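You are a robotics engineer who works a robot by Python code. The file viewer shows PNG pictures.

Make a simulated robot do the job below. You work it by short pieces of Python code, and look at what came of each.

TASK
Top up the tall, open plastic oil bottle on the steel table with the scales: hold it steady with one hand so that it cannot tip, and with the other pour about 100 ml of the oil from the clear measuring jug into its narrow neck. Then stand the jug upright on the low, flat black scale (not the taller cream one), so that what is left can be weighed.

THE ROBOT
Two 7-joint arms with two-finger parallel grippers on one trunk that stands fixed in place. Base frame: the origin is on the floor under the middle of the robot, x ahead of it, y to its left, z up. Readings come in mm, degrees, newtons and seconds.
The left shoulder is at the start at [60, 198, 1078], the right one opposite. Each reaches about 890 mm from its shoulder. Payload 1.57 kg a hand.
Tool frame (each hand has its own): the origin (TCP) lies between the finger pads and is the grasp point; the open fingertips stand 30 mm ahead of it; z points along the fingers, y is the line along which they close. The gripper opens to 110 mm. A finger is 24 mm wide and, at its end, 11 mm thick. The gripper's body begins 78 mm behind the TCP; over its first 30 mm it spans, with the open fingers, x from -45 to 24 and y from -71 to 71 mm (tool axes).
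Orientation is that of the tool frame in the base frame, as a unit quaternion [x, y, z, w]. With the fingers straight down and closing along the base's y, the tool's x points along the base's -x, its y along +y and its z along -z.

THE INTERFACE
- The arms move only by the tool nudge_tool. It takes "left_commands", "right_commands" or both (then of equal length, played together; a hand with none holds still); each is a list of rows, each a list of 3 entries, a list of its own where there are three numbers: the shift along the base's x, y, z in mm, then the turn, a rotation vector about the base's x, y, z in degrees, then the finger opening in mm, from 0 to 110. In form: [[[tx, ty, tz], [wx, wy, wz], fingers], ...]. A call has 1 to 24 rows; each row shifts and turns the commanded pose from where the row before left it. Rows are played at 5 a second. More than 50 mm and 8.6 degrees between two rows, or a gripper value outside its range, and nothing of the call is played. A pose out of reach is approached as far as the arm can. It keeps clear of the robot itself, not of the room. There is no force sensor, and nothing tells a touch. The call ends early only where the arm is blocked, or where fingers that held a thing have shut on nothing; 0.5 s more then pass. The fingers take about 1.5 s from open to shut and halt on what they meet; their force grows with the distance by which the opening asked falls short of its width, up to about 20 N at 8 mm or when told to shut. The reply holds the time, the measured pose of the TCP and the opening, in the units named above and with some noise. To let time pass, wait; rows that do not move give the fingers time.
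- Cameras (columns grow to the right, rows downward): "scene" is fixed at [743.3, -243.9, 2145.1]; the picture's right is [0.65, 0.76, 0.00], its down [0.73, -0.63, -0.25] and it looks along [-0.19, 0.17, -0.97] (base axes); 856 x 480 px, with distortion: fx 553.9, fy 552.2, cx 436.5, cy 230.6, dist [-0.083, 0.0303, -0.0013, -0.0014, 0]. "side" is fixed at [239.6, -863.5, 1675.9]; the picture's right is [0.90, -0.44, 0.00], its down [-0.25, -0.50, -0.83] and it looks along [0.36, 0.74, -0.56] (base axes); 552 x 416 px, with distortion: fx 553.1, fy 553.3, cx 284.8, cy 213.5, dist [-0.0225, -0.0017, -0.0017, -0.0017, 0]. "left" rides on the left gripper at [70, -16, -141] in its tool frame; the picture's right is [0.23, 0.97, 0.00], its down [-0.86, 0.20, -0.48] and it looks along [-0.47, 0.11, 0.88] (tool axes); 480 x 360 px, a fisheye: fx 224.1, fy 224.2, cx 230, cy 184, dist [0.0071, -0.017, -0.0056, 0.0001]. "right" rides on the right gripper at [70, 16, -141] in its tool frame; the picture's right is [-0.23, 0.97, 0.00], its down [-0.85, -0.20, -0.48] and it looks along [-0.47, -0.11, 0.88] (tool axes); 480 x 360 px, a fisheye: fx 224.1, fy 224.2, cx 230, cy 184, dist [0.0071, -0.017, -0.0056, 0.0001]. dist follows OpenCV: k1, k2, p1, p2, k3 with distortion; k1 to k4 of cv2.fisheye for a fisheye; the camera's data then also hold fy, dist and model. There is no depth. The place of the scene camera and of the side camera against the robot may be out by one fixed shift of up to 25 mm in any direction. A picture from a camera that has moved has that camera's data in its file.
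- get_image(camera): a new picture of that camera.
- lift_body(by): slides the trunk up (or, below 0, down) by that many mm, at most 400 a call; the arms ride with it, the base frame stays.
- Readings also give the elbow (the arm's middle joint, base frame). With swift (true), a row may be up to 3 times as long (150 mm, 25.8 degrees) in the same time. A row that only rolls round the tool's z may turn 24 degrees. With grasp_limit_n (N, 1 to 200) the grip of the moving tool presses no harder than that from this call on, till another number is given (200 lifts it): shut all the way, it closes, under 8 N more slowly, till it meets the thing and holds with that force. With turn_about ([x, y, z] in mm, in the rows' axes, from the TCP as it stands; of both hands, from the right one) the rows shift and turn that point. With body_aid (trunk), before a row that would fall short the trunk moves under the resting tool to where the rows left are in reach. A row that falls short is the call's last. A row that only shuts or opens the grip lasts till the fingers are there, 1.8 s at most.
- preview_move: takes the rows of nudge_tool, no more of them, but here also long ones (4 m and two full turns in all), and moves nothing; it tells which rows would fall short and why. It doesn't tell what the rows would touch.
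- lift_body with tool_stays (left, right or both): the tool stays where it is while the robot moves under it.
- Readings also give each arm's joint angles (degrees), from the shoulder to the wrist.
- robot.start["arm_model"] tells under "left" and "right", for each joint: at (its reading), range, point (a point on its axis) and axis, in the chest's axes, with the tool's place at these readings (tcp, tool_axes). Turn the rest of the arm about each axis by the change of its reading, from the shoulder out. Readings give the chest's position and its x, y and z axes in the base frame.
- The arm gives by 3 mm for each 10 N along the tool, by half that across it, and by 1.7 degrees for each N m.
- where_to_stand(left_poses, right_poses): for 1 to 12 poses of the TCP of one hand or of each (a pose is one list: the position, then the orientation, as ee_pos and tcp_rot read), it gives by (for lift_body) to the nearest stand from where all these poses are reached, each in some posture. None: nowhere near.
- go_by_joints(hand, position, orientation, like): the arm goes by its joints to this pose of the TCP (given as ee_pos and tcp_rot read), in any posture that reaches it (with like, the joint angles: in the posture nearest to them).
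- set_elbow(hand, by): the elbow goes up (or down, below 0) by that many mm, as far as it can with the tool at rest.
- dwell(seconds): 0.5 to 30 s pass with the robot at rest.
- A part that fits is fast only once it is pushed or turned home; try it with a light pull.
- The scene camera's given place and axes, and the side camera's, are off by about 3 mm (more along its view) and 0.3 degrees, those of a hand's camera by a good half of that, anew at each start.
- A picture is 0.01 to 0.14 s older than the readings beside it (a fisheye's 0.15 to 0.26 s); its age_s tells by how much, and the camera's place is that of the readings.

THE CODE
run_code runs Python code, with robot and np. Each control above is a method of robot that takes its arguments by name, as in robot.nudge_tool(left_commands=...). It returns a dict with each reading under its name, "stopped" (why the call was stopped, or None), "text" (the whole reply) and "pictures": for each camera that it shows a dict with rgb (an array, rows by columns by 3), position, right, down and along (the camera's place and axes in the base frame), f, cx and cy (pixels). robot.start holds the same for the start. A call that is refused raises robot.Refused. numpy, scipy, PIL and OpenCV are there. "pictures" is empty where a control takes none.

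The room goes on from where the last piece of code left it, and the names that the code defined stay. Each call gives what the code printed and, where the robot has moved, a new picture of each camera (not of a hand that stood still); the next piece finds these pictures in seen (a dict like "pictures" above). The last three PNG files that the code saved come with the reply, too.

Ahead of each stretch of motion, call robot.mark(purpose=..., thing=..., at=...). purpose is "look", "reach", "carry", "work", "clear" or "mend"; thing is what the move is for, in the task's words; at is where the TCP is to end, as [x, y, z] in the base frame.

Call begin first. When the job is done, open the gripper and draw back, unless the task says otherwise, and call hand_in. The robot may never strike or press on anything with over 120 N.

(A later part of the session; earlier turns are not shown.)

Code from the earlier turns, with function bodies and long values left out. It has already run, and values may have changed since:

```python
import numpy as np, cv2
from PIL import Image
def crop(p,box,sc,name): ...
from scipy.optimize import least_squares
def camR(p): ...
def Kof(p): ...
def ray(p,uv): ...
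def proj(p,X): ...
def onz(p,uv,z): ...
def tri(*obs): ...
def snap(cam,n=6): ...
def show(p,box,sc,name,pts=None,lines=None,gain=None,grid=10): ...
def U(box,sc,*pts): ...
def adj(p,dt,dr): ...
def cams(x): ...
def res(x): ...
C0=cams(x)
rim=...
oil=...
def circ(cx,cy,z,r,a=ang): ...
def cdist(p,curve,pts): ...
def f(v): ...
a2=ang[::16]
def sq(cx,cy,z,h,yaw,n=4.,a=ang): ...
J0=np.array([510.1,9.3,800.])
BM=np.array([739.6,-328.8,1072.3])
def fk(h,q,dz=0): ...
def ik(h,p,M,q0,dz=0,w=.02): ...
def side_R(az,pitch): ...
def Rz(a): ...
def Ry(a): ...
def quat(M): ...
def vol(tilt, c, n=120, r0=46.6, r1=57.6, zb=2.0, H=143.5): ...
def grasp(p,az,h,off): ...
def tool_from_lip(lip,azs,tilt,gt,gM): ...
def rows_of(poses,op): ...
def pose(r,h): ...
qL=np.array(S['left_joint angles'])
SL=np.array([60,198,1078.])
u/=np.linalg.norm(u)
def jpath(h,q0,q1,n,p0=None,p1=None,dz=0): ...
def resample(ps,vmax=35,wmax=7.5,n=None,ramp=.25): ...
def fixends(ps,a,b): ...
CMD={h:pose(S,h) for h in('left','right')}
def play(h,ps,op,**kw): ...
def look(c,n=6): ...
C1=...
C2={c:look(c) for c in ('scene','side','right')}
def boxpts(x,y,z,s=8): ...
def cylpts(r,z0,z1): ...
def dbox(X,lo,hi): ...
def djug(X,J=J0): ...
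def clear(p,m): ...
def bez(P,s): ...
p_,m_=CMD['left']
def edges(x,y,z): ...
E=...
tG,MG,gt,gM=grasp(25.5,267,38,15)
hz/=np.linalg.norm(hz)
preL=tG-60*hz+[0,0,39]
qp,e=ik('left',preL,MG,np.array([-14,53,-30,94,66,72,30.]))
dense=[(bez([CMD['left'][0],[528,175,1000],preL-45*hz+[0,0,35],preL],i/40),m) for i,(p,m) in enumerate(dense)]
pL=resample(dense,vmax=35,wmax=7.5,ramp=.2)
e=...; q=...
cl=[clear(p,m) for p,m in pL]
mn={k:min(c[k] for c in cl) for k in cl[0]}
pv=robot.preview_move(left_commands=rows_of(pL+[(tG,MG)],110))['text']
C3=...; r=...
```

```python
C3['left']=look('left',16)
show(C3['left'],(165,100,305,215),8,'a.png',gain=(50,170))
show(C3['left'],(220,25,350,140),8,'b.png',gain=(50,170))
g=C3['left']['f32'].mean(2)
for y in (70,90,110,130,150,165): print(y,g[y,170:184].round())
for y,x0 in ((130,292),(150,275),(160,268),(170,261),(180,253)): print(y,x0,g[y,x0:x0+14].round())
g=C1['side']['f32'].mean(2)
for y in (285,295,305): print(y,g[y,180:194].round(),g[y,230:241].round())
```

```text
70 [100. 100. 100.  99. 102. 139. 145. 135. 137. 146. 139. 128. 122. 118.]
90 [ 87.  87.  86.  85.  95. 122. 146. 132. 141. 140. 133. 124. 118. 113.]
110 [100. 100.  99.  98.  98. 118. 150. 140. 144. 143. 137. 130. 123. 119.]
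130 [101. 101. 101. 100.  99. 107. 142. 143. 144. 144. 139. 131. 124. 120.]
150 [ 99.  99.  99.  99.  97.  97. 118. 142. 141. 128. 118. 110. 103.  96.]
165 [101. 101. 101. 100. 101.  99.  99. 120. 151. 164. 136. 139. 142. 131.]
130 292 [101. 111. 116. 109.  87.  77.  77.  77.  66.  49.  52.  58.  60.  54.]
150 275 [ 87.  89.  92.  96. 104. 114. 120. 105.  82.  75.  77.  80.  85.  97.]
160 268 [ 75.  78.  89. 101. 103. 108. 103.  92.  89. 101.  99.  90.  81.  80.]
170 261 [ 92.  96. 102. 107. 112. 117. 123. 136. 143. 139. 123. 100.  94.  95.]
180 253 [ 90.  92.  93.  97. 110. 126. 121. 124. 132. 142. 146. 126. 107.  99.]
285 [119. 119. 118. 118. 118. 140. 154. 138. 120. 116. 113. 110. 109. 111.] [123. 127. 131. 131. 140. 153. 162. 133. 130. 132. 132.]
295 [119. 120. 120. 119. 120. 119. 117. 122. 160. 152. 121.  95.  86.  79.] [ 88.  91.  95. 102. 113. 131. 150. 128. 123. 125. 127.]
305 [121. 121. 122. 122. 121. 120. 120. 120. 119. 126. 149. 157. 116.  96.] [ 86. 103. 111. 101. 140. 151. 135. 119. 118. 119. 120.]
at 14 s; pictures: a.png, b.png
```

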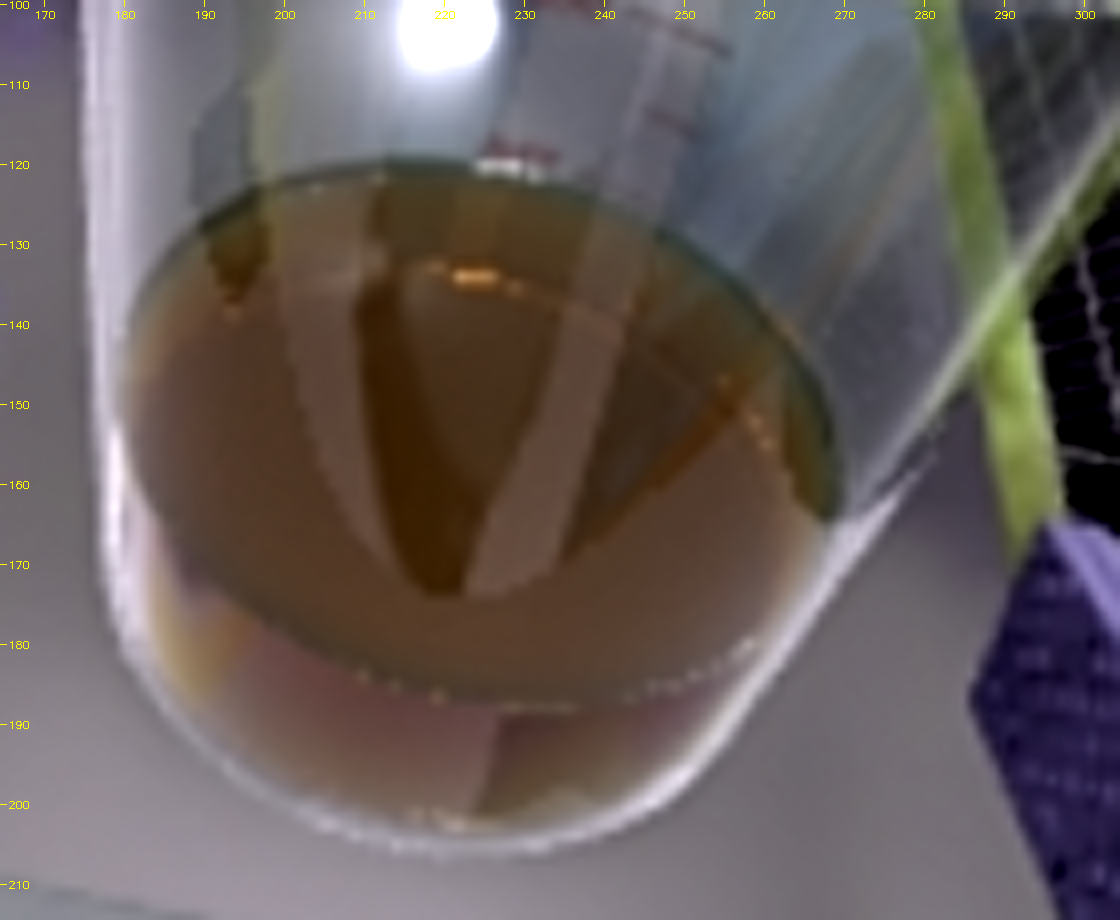

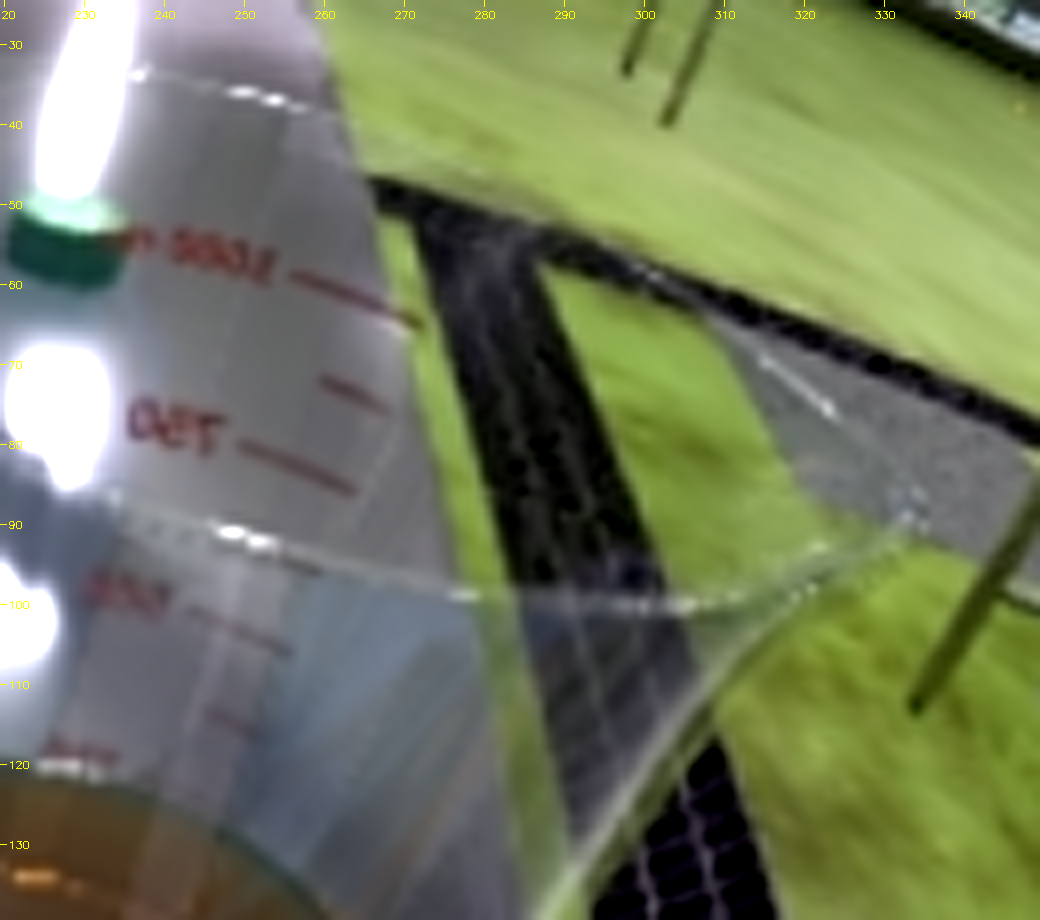

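```python
ka=((165,100),8);kb=((220,25),8);kc=((100,0),4);kd=((165,232),10)
silL=np.array([(174.5,70),(174.8,90),(175.1,110),(175.4,130),(176.0,150),(177.1,165),(295.7,130),(282.1,150),(263.9,180)])
silL=np.r_[silL,U(*ka,(730,742),(1098,152))]
silS=np.array([(184.8,285),(187.4,295),(189.4,305),(236.5,285),(236.5,295),(236.0,305)])
rimL=np.r_[U(*kb,(137,75),(241,92),(274,100),(232,533),(260,542),(465,595),(110,497),(350,570)),U(*kc,(322,166),(360,142),(420,132),(311,195),(376,281),(420,302))]
oilL=U(*ka,(400,157),(500,164),(600,192),(700,248),(780,324),(828,410),(843,480),(300,173),(210,219),(150,290),(123,380),(135,490),(180,565),(270,630),(363,677),(438,696),(530,707),(630,698),(690,680),(748,645))
baseL=U(*ka,(170,718),(240,783),(330,828),(450,853),(550,847),(640,820))
def conedist(p,uv,cx,cy,r0,k):
    d=ray(p,uv);o=p['position'];s=np.linspace(50,1400,2701)
    X=o+d[:,None]*s[None,:,None];return (np.hypot(X[...,0]-cx,X[...,1]-cy)-(r0+k*(X[...,2]-800))).min(1)
def f(v):
    cx,cy,r0,k,zr,rr,zo,ro,zb=v[:9]; pl=adj(C3['left'],v[9:12],v[12:15])
    r=[conedist(pl,silL,cx,cy,r0,k)/.4,conedist(C1['side'],silS,cx,cy,r0+.8,k)/.8,cdist(pl,circ(cx,cy,zr,rr),rimL)/.5,cdist(pl,circ(cx,cy,zo,ro),oilL)/.5,cdist(pl,circ(cx,cy,zb,r0),baseL)/.5]
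    r+=[cdist(C0[c],circ(cx,cy,zr,rr),rim[c])/1. for c in rim]+[cdist(C0[c],circ(cx,cy,zo,ro),oil[c])/1. for c in oil]
    return np.concatenate(r+[v[9:12]/1.5,v[12:15]/.15])
s=least_squares(f,[511,9,50,.07,943,58.7,837,49.4,800,0,0,0,0,0,0],x_scale=[1,1,1,.01,1,1,1,1,1,1,1,1,.1,.1,.1]);print(s.x);print(s.fun[:60].round(1))
vj=s.x.copy()
pl=adj(C3['left'],vj[9:12],vj[12:15])
# graduation heights on the far wall
def oncone(p,uv,cx,cy,r0,k,far=True):
    d=ray(p,uv);s=np.linspace(50,1400,27001);X=p['position']+d*s[:,None];ins=np.where(np.hypot(X[:,0]-cx,X[:,1]-cy)<r0+k*(X[:,2]-800))[0];return X[ins[-1 if far else 0]]
for nm,uv in [(1000,(360,297)),(875,(355,395)),(750,(300,468)),(500,(240,629)),(375,(230,721))]: print(nm,oncone(pl,U(*kb,uv),*vj[:4]))
for nm,uv in [(750,(450,625)),(500,(450,724)),(250,(450,825))]: print(nm,oncone(C1['side'],U(*kd,uv),*vj[:4],far=False))
print('jug in the hand camera frame of reference',vj[:2]-vj[9:11])
# fingertip check of the hand camera's mount
a,b=pose(r,'left')
print(proj(C3['left'],[a+b@[12,55,30],a+b@[-12,55,30],a+b@[12,-55,30],a+b@[-12,-55,30]]),U(*ka,(1045,525),(970,697)),U(*kc,(257,545),(250,632)))
```

```text
[510.642   9.316  50.403   0.052 943.715  58.173 836.22   49.86  801.224  -1.443  -2.057   0.403   0.026  -0.096  -0.034]
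[ 2.1  1.1  0.6  0.8  0.9 -0.3 -0.5 -2.1  0.7  1.  -2.3  0.1 -1.3 -1.2 -0.3 -0.2 -1.4  0.5 -0.2 -0.2  0.7  0.3 -2.9  0.8 -1.6 -0.1 -1.6 -0.1  3.   0.4  1.5
 -0.6 -0.7 -0.8 -0.4 -0.3 -0.4 -1.1 -0.4  0.7  2.4  2.6 -0.6 -2.1 -0.2 -0.5  0.1 -0.1 -0.2 -0.2  0.5  0.5 -0.1  0.1  0.1  0.1 -1.   0.  -0.3 -0.5]
1000 [489.834 -43.402 921.538]
875 [486.689 -41.304 908.222]
750 [490.386 -42.137 894.91 ]
500 [491.459 -41.052 867.411]
375 [488.906 -39.128 852.202]
750 [490.264 -42.117 895.471]
500 [488.753 -39.877 866.531]
250 [487.199 -37.389 835.941]
jug in the hand camera frame of reference [512.085  11.373]
[[296.573 162.728]
 [287.309 186.817]
 [166.842 133.983]
 [163.607 160.808]] [[295.188 165.188]
 [285.812 186.688]] [[163.875 135.875]
 [162.125 157.625]]
at 14 s; pictures: none, as the robot has not moved
```

```python
J0=np.array([510.6,9.3,800.])
tG,MG,gt,gM=grasp(25.5,267,36,15)
a,b=pose(r,'left')
print('cam-derived tcp',C3['left']['position']-b@[70,-16,-141],a)
OFF=a-CMD['left'][0]
goal=tG-OFF
p0=CMD['left'][0]
dense=[(bez([p0,p0+(goal-p0)*.5+[0,0,-4],goal],s),MG) for s in np.linspace(0,1,21)]
print([clear(p+OFF,m)['scale'] for p,m in dense])
ps=resample(dense,vmax=13,ramp=.35)
robot.mark(purpose='reach',thing='measuring jug',at=[float(x) for x in tG])
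r=play('left',ps+[ps[-1]],[110]*(len(ps)-1)+[0],grasp_limit_n=200)
print(r['text'])
C4={c:look(c) for c in ('scene','side','left')}
L=[circ(J0[0],J0[1],800+h,rr,a2) for h,rr in ((1,49.4),(36.2,49.9),(143.7,58.2))]
show(C4['left'],(100,0,400,240),4,'a.png',lines=L,gain=(30,190))
show(C4['side'],(160,222,280,342),8,'b.png',lines=L,gain=(30,190))
```

```text
cam-derived tcp [513.19   85.035 882.532] [513.4  85.4 883.4]
[11, 9, 9, 8, 7, 7, 5, 6, 9, 12, 14, 13, 13, 12, 12, 11, 11, 11, 11, 10, 10]
t 16.3 left [510.1  21.5 843.5] err [-1.757  1.342  0.985] [ 0.403 -0.024 -0.059] open 109.5 q [2.1, 52.3, -10.2, 97.3, 60.2, 63.1, 33.5] elbow [323.3, 267.5, 1222.2] chest [3.0, -0.2, 1079.6]
clock: 16.3
left_ee_pos: [510.1, 21.5, 843.5]
left_tcp_rot: [-0.583, 0.615, -0.365, -0.385]
left_opening: 109.5
left_joint angles: [2.1, 52.3, -10.2, 97.3, 60.2, 63.1, 33.5]
left_elbow: [323.3, 267.5, 1222.2]
right_ee_pos: [728.2, -338.2, 956.3]
right_tcp_rot: [0.676, 0.203, 0.679, -0.203]
right_opening: 78.6
right_joint angles: [46.7, 54.4, 22.3, 76.4, 83.4, 52.9, 34.8]
right_elbow: [254.6, -424.9, 1157.4]
left joints allow a turn about the tool's z of: [280.0, -140.0]
trunk travel left (down, up): [-526.0, 64.0]
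chest position: [3.0, -0.2, 1079.6]
chest axes: [[1.0, 0.0, -0.0021], [0.0, 1.0, 0.0007], [0.0021, -0.0007, 1.0]]
at 16 s; pictures: scene, right, left, side, a.png, b.png
```

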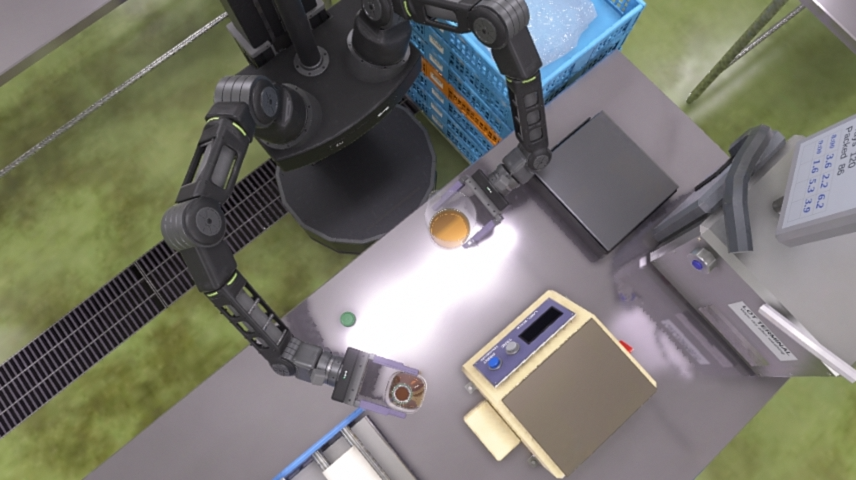

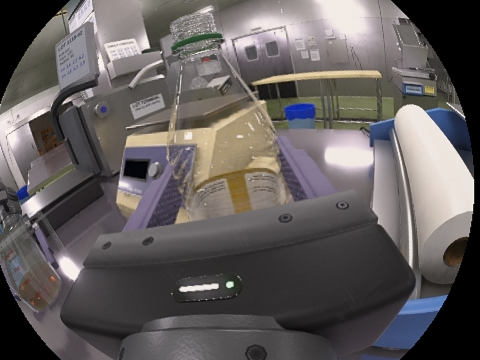

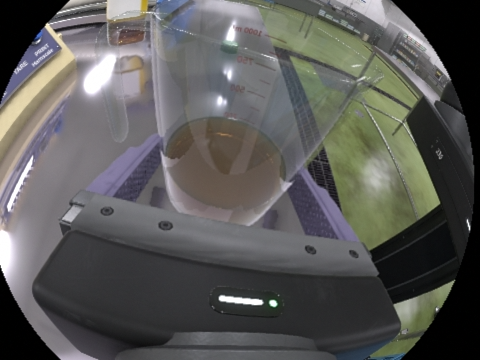

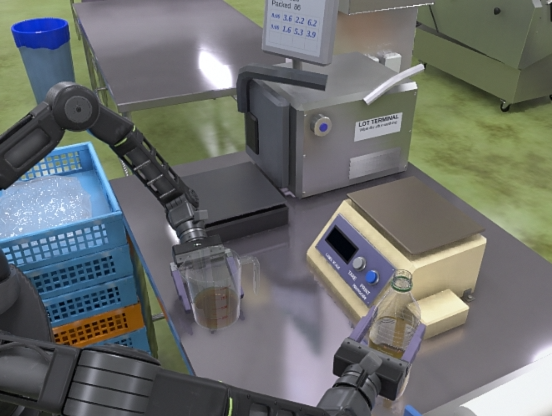

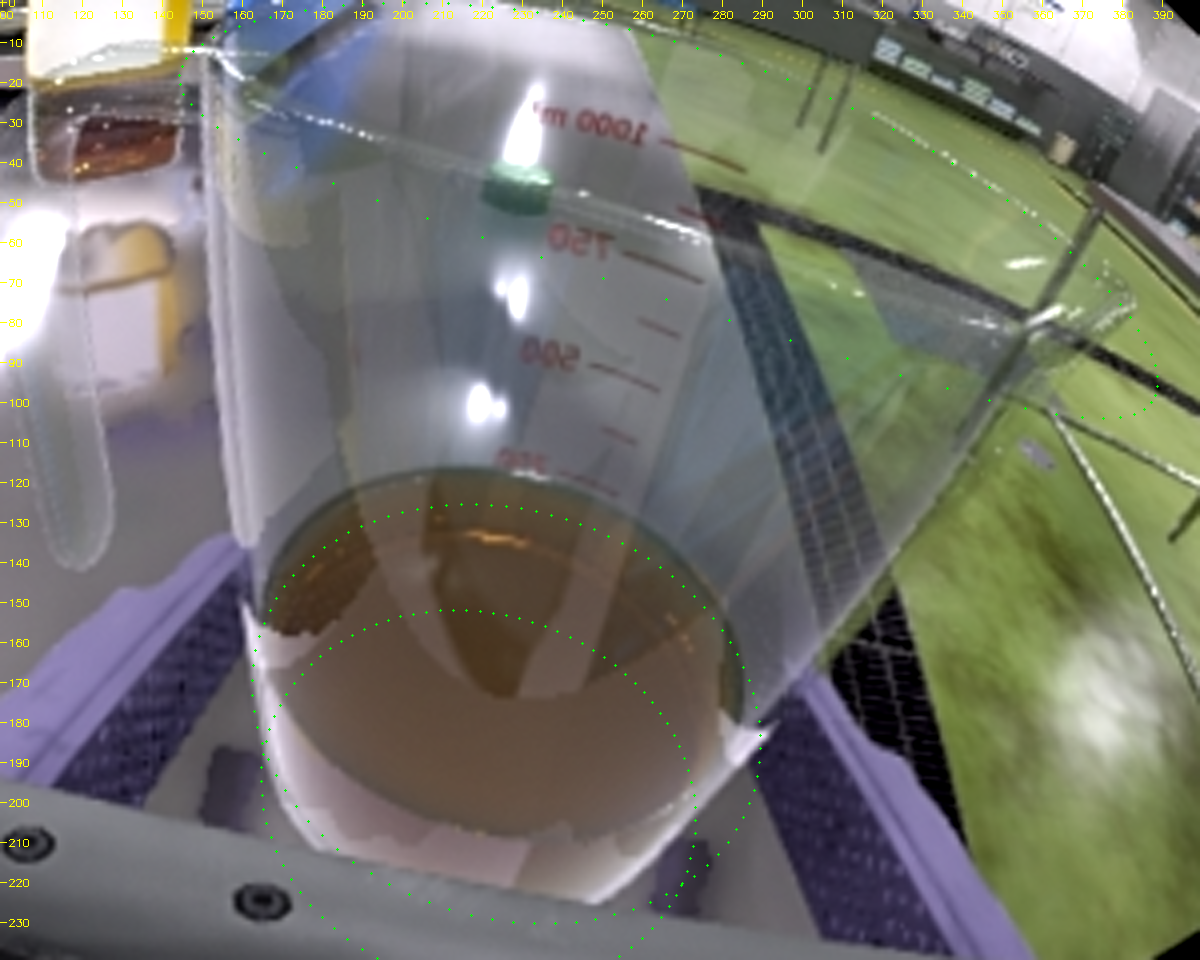

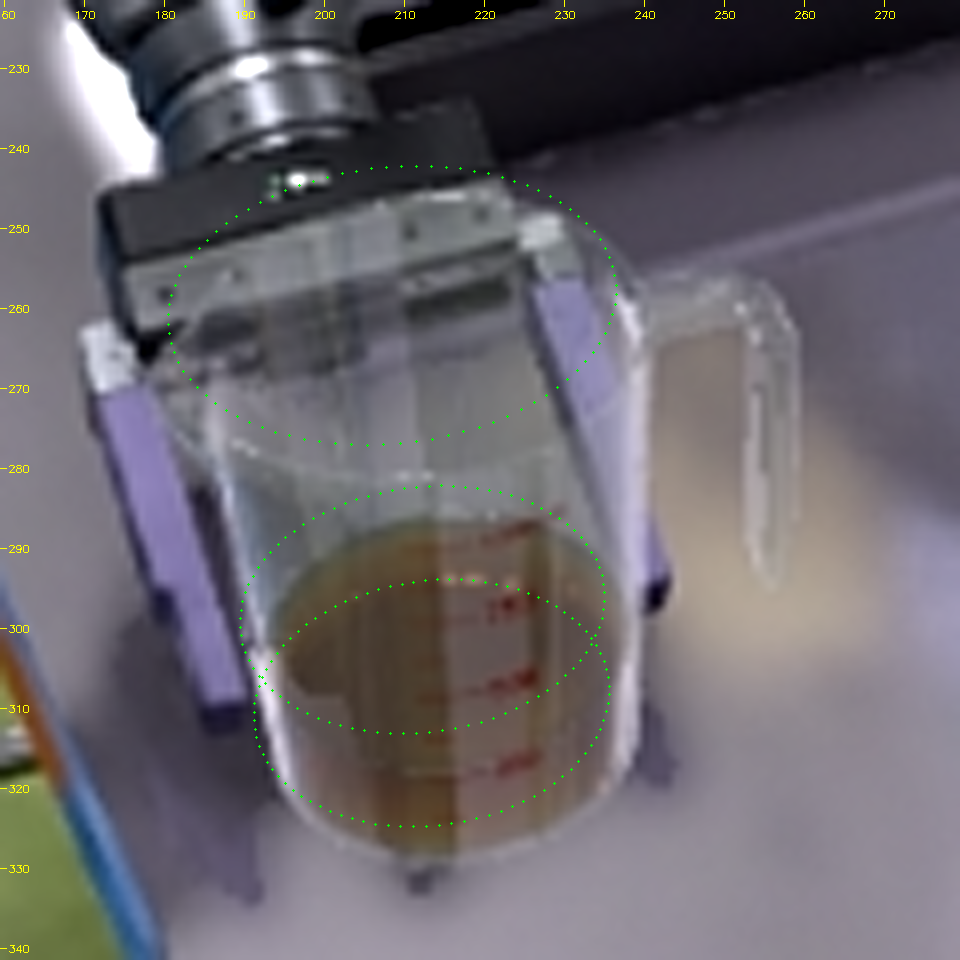

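```python
C4['left']=look('left',12)
oil4=U(*kc,(450,466),(530,474),(600,500),(670,555),(720,620),(744,690),(380,480),(320,515),(280,560),(262,610),(300,715),(370,785),(450,822),(530,836),(620,825))
rim4=U(*kc,(275,110),(320,122),(372,138),(583,193),(650,221),(695,237),(832,286),(858,293),(877,115),(945,155),(1000,192))
pl4=adj(C4['left'],vj[9:12],vj[12:15])
def f(v): return np.r_[cdist(pl4,circ(v[0],v[1],836.2,49.9),oil4),cdist(pl4,circ(v[2],v[3],943.7,58.2),rim4[:8])]
s=least_squares(f,[510,-5,510,-5]);print(s.x,s.fun.round(1))
a,b=pose(r,'left')
for nm,X in [('tip top',[12,0,30]),('tip bottom',[-12,0,30])]: print(nm,a+b@X)
X=oncone(pl4,U(*kc,(705,156)),s.x[0],s.x[1],49.3,.07);print(X,np.degrees(np.arctan2(X[1]-s.x[1],X[0]-s.x[0])),np.degrees(np.arctan2(-43.4-9.3,489.8-510.6)))
print(onz(pl4,U(*kc,(1135,298)),943.7))
A=show(C3['left'],(130,115,330,235),6,'a.png',gain=(30,190));B=show(C4['left'],(130,115,330,235),6,'a.png',gain=(30,190))
Image.fromarray(np.vstack([A,B])).save('a.png')
show(C4['scene'],(410,160,520,260),10,'b.png')
show(look('right'),(0,200,90,330),8,'c.png',gain=(30,190))
```

```text
[510.998  -8.242 511.085  -6.7  ] [ 0.8  1.1  1.6  3.2  2.6  0.   1.   1.4  0.8 -0.1  1.6  0.9  0.8  0.8  0.8 -1.5 -0.2  0.3  2.7  0.9  0.4 -1.4 -1.3]
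tip top [508.38  -10.682 841.189]
tip bottom [508.941  -0.213 819.6  ]
[492.935 -63.019 920.379] -108.25064811699903 -111.53850051114723
[441.578   5.149 943.7  ]
at 16 s; pictures: a.png, b.png, c.png
```

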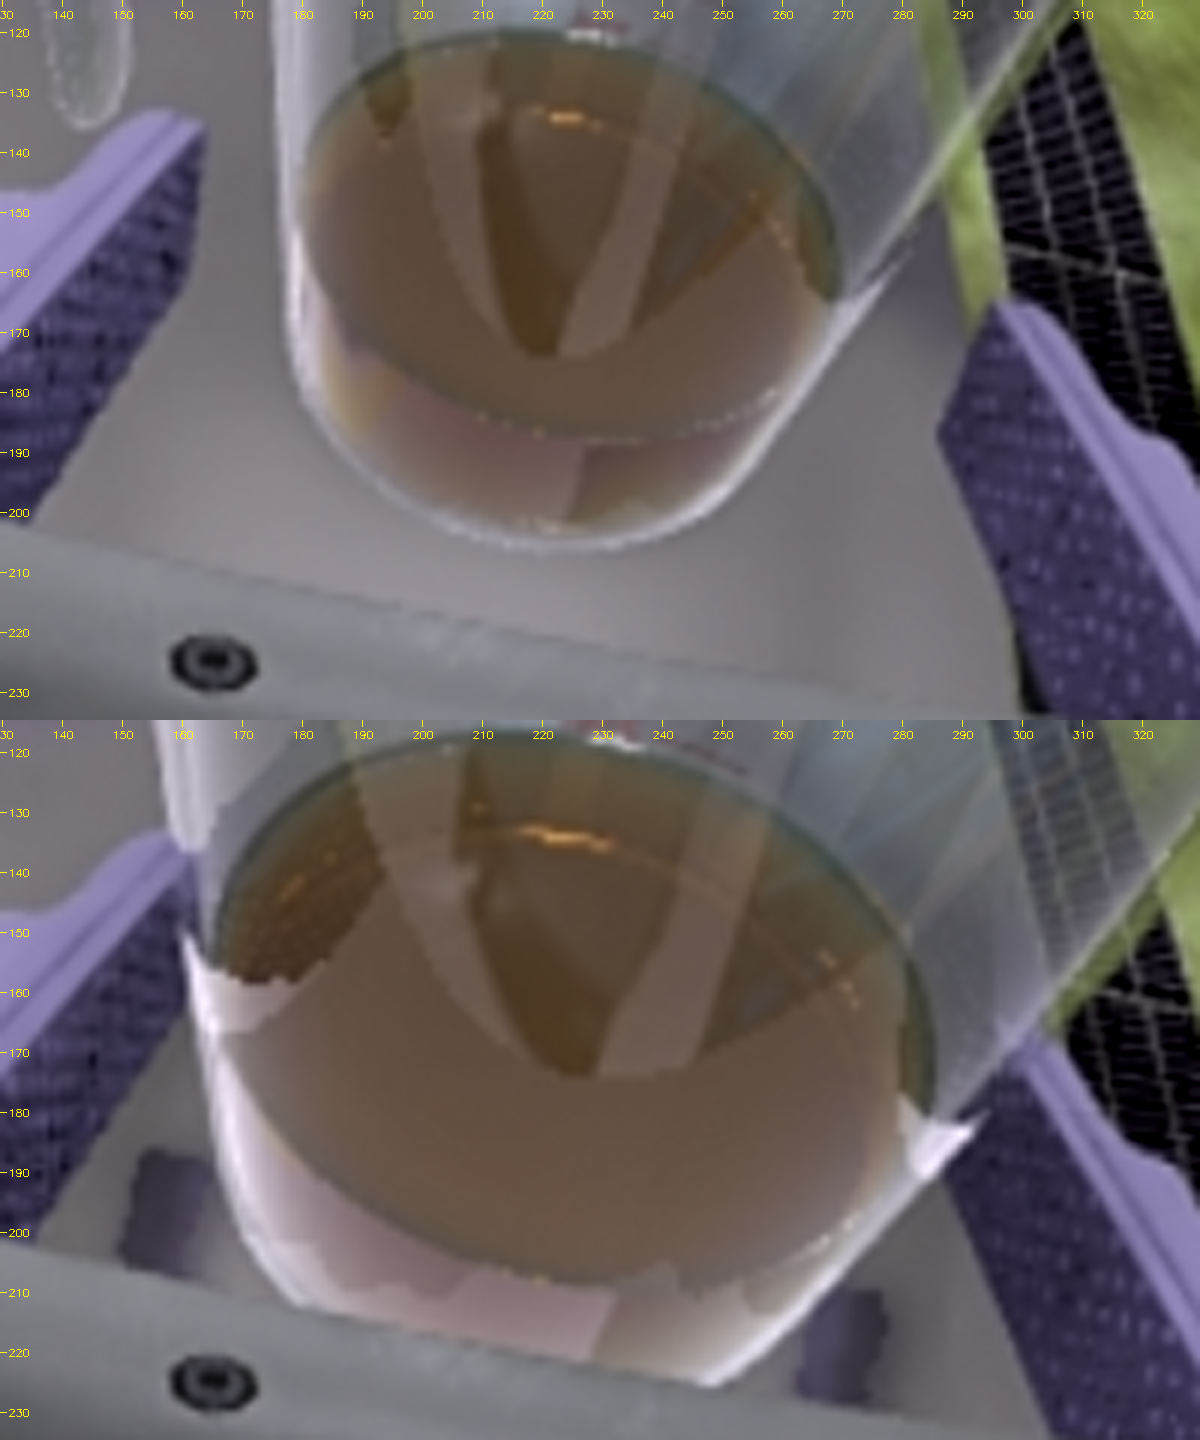

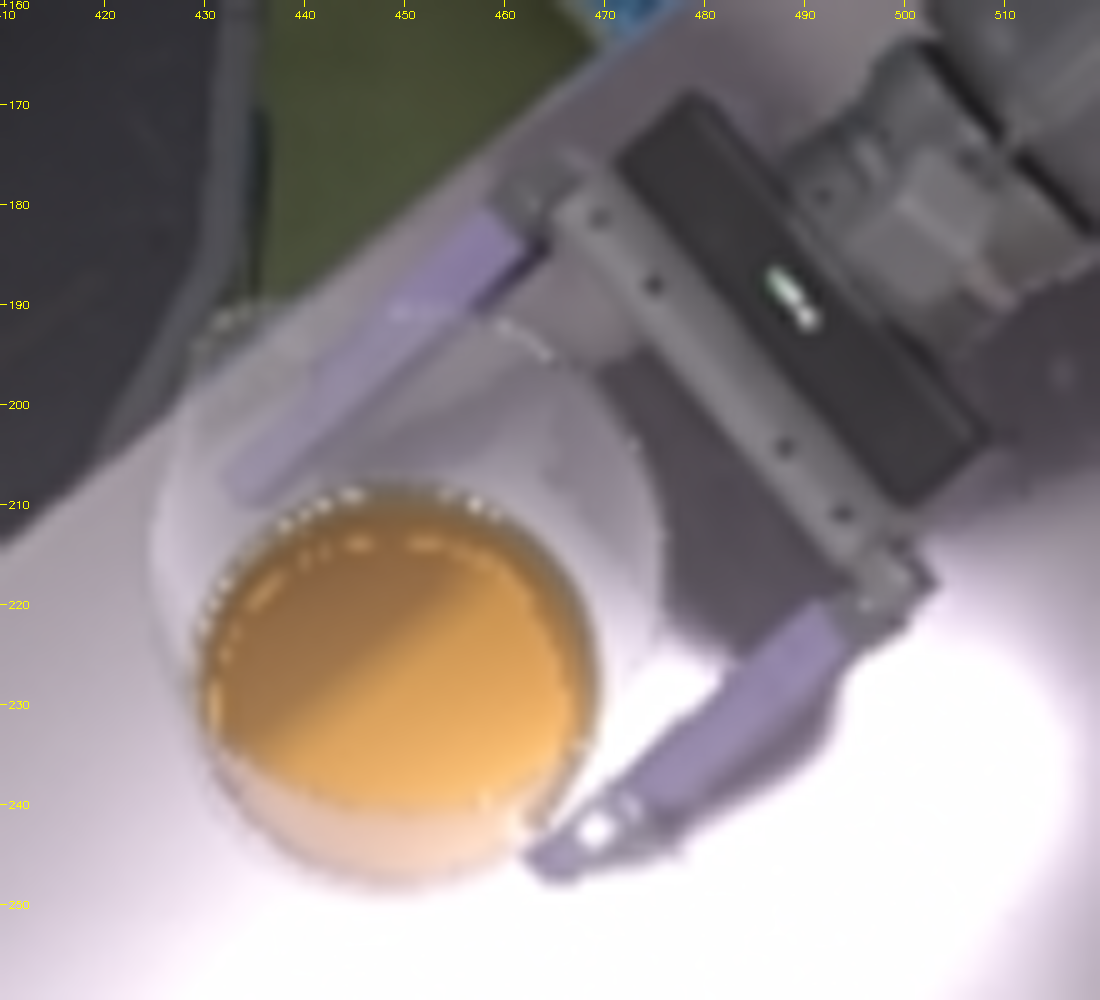

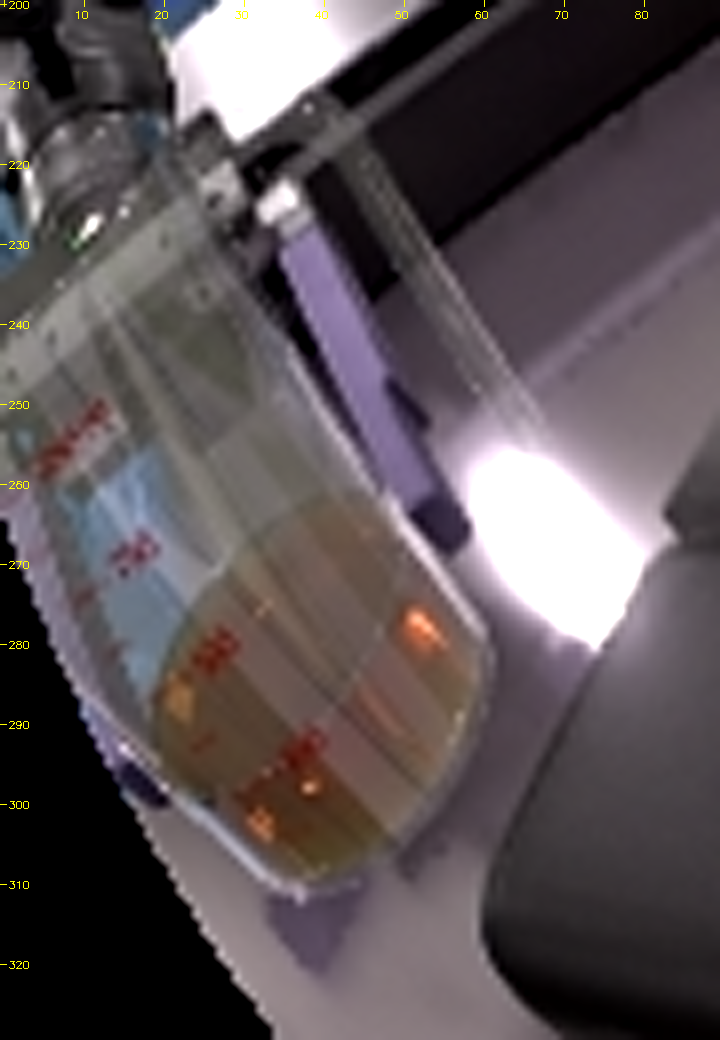

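```python
r=robot.dwell(seconds=0.5);print(r['text'])
C5={'left':look('left',12)}
A=show(C4['left'],(130,115,330,235),6,'a.png',gain=(30,190));B=show(C5['left'],(130,115,330,235),6,'a.png',gain=(30,190))
Image.fromarray(np.vstack([A,B])).save('a.png')
```

```text
clock: 16.8
left_ee_pos: [510.1, 21.5, 843.5]
left_tcp_rot: [-0.583, 0.615, -0.365, -0.385]
left_opening: 109.5
left_joint angles: [2.2, 52.4, -10.2, 97.2, 60.2, 63.1, 33.5]
left_elbow: [323.3, 267.5, 1222.2]
right_ee_pos: [728.2, -338.2, 956.3]
right_tcp_rot: [0.675, 0.202, 0.68, -0.203]
right_opening: 78.6
right_joint angles: [46.7, 54.4, 22.3, 76.4, 83.4, 52.9, 34.8]
right_elbow: [254.6, -424.9, 1157.4]
trunk travel left (down, up): [-526.0, 64.0]
chest position: [3.0, -0.3, 1079.6]
chest axes: [[1.0, 0.0, -0.0021], [0.0, 1.0, 0.0007], [0.0021, -0.0007, 1.0]]
at 17 s; pictures: scene, side, a.png
```

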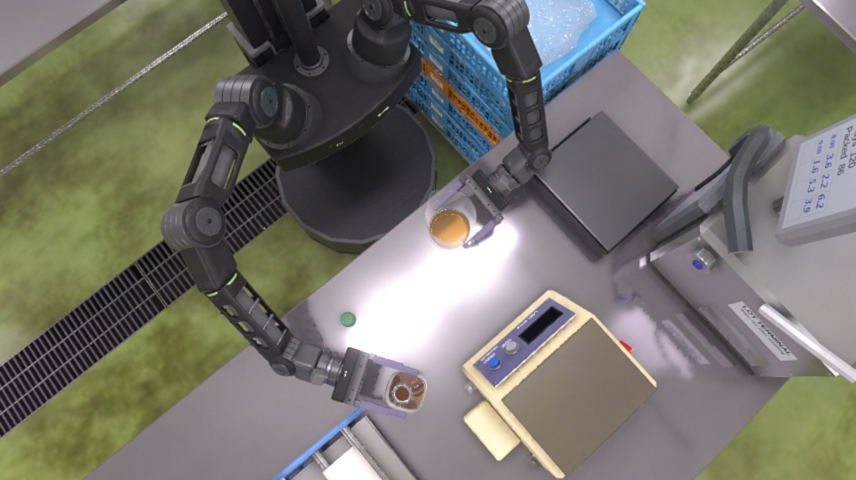

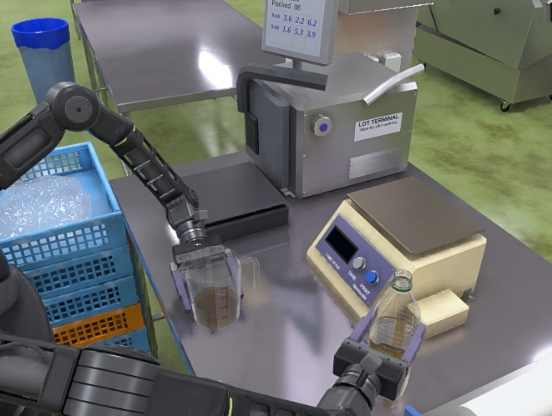

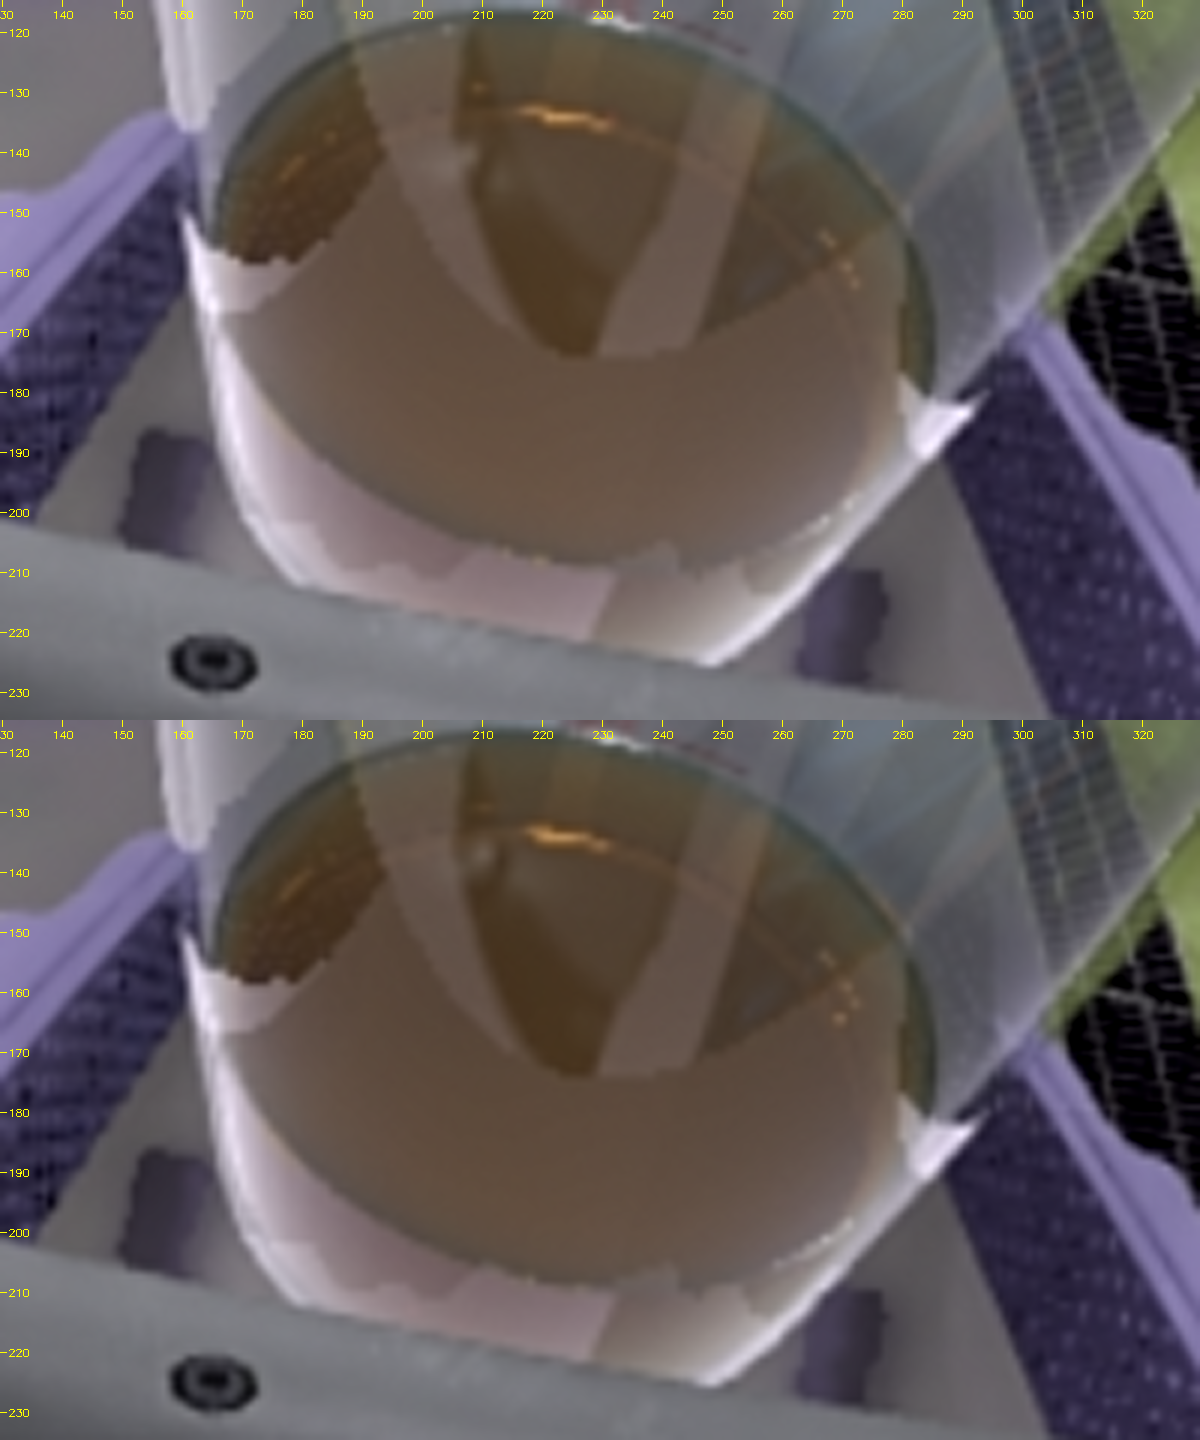

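```python
Jold=J0.copy(); J0=np.array([511.0,-7.3,800.]); SAZ=175.
def djug(X,J=None):
    d=X-J0;h=np.clip(d[:,2],0,144);return np.hypot(np.maximum(np.hypot(d[:,0],d[:,1])-(49.3+.07*h),0),d[:,2]-h).min()
def spoutx(phi): return 11.8*np.exp(-(((phi+180)%360-180)/15.)**2)
def gaps(p,m):
    o=[]
    for sgn in (1,-1):
        X=boxpts((-12,12),(55*sgn,55*sgn),(-40,30),1)@m.T+p-J0
        ph=np.degrees(np.arctan2(X[:,1],X[:,0]))-SAZ
        o.append(round(float((np.hypot(X[:,0],X[:,1])-(49.3+.07*X[:,2]+1.3*spoutx(ph)*X[:,2]/143.7)).min()),1))
    return o
a,b=pose(r,'left'); print('now',gaps(a,b))
tG,MG,gt,gM=grasp(18,286,25,14)
tG=tG+.7*MG[:,1]
def sm(s): s=np.clip(s,0,1);return s*s*(3-2*s)
tip0=a+b@[12,0,27]; tip1=tG+MG@[12,0,27]
dense=[]
for s in np.linspace(0,1,31):
    m=side_R(267+19*sm((s-.1)/.8),25.5-7.5*sm((s-.3)/.7))
    tip=tip0+(tip1-tip0)*np.array([sm((s-.35)/.65),sm((s-.35)/.65),sm(s/.4)])
    dense.append((tip-m@[12,0,27],m))
dense=fixends(dense,(a,b),(tG,MG))
for p,m in dense[::3]: print(p.round(),gaps(p,m),{k:v for k,v in clear(p,m).items() if k in('scale','table','crate','jugb')})
for d in (0,-8):
  for azs in (230,238,246):
    ps=dense[::5]+[(tG+[0,0,100],MG)]+[tool_from_lip(BM+d*u+[0,0,8]-4*Rz(azs)[:,0],azs,tl,gt,gM) for tl in (50,58,70)]
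    a2_,b2_=ps[-2]
    print(d,azs,round(np.linalg.norm(a2_-243*b2_[:,2]-SL)),robot.preview_move(left_commands=rows_of(ps,110))['text'])
```

```text
now [0.4, 0.2]
[510.  22. 844.] [0.4, 0.2] {'scale': 13, 'table': 20, 'crate': 121, 'jugb': 31}
[510.  22. 842.] [0.7, 0.3] {'scale': 12, 'table': 18, 'crate': 121, 'jugb': 31}
[510.  22. 838.] [1.3, 0.6] {'scale': 9, 'table': 15, 'crate': 117, 'jugb': 32}
[509.  22. 835.] [1.9, 0.8] {'scale': 7, 'table': 11, 'crate': 109, 'jugb': 32}
[507.  21. 833.] [2.2, 1.0] {'scale': 7, 'table': 9, 'crate': 100, 'jugb': 33}
[506.  19. 833.] [1.8, 1.4] {'scale': 11, 'table': 9, 'crate': 90, 'jugb': 32}
[505.  16. 832.] [1.5, 1.9] {'scale': 18, 'table': 9, 'crate': 83, 'jugb': 31}
[505.  12. 831.] [1.5, 2.1] {'scale': 24, 'table': 9, 'crate': 79, 'jugb': 29}
[506.   9. 830.] [1.7, 2.2] {'scale': 29, 'table': 9, 'crate': 78, 'jugb': 27}
[506.   6. 830.] [1.7, 2.2] {'scale': 30, 'table': 9, 'crate': 78, 'jugb': 25}
[507.   5. 829.] [1.5, 2.4] {'scale': 29, 'table': 8, 'crate': 78, 'jugb': 25}
0 230 635 every row is in reach
0 238 631 every row is in reach
0 246 633 every row is in reach
-8 230 643 every row is in reach
-8 238 639 every row is in reach
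-8 246 641 every row is in reach
at 17 s; pictures: scene, side
```

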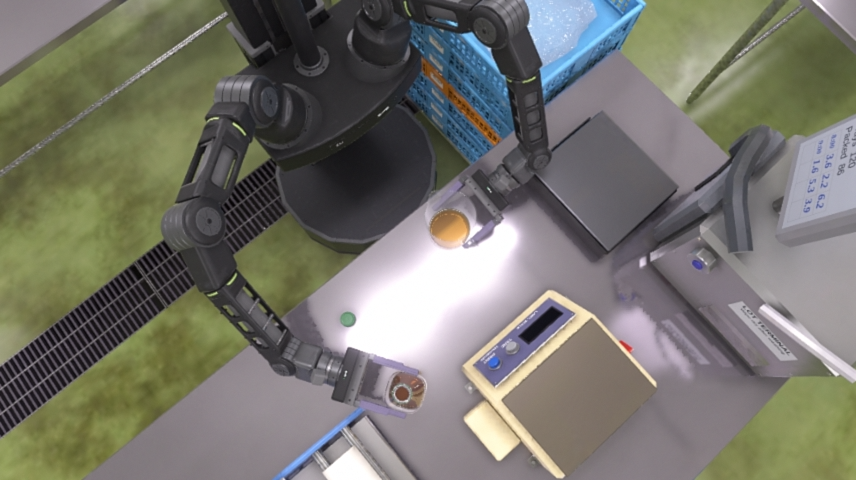

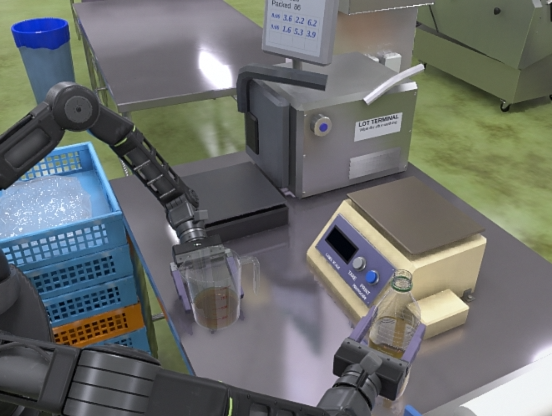

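```python
ps=resample(dense,vmax=3.5,wmax=3.5,ramp=.2)
print(len(ps))
robot.mark(purpose='mend',thing='measuring jug',at=[float(x) for x in tG])
r=play('left',[ps[0]]*3+ps,110)
print(gaps(*pose(r,'left')))
C6={c:look(c,10) for c in ('scene','side','left')}
L=[circ(J0[0],J0[1],800+h,rr,a2) for h,rr in ((1,49.4),(36.2,49.9),(143.7,58.2))]
show(C6['left'],(100,0,440,240),4,'a.png',lines=L,gain=(30,190))
show(C6['side'],(150,222,280,342),8,'b.png',lines=L,gain=(30,190))
show(C6['scene'],(410,160,520,260),10,'c.png',lines=L[1:])
```

```text
12
t 19.8 left [507.3   6.1 829.2] err [ 0.643  0.794 -0.126] [-0.029 -0.054  0.122] open 110.1 q [11.5, 52.2, -1.6, 112.2, 85.5, 53.8, 12.5] elbow [321.8, 306.7, 1212.1] chest [2.6, 0.5, 1079.2]
[0.7, 3.2]
at 20 s; pictures: scene, right, left, side, a.png, b.png, c.png
```

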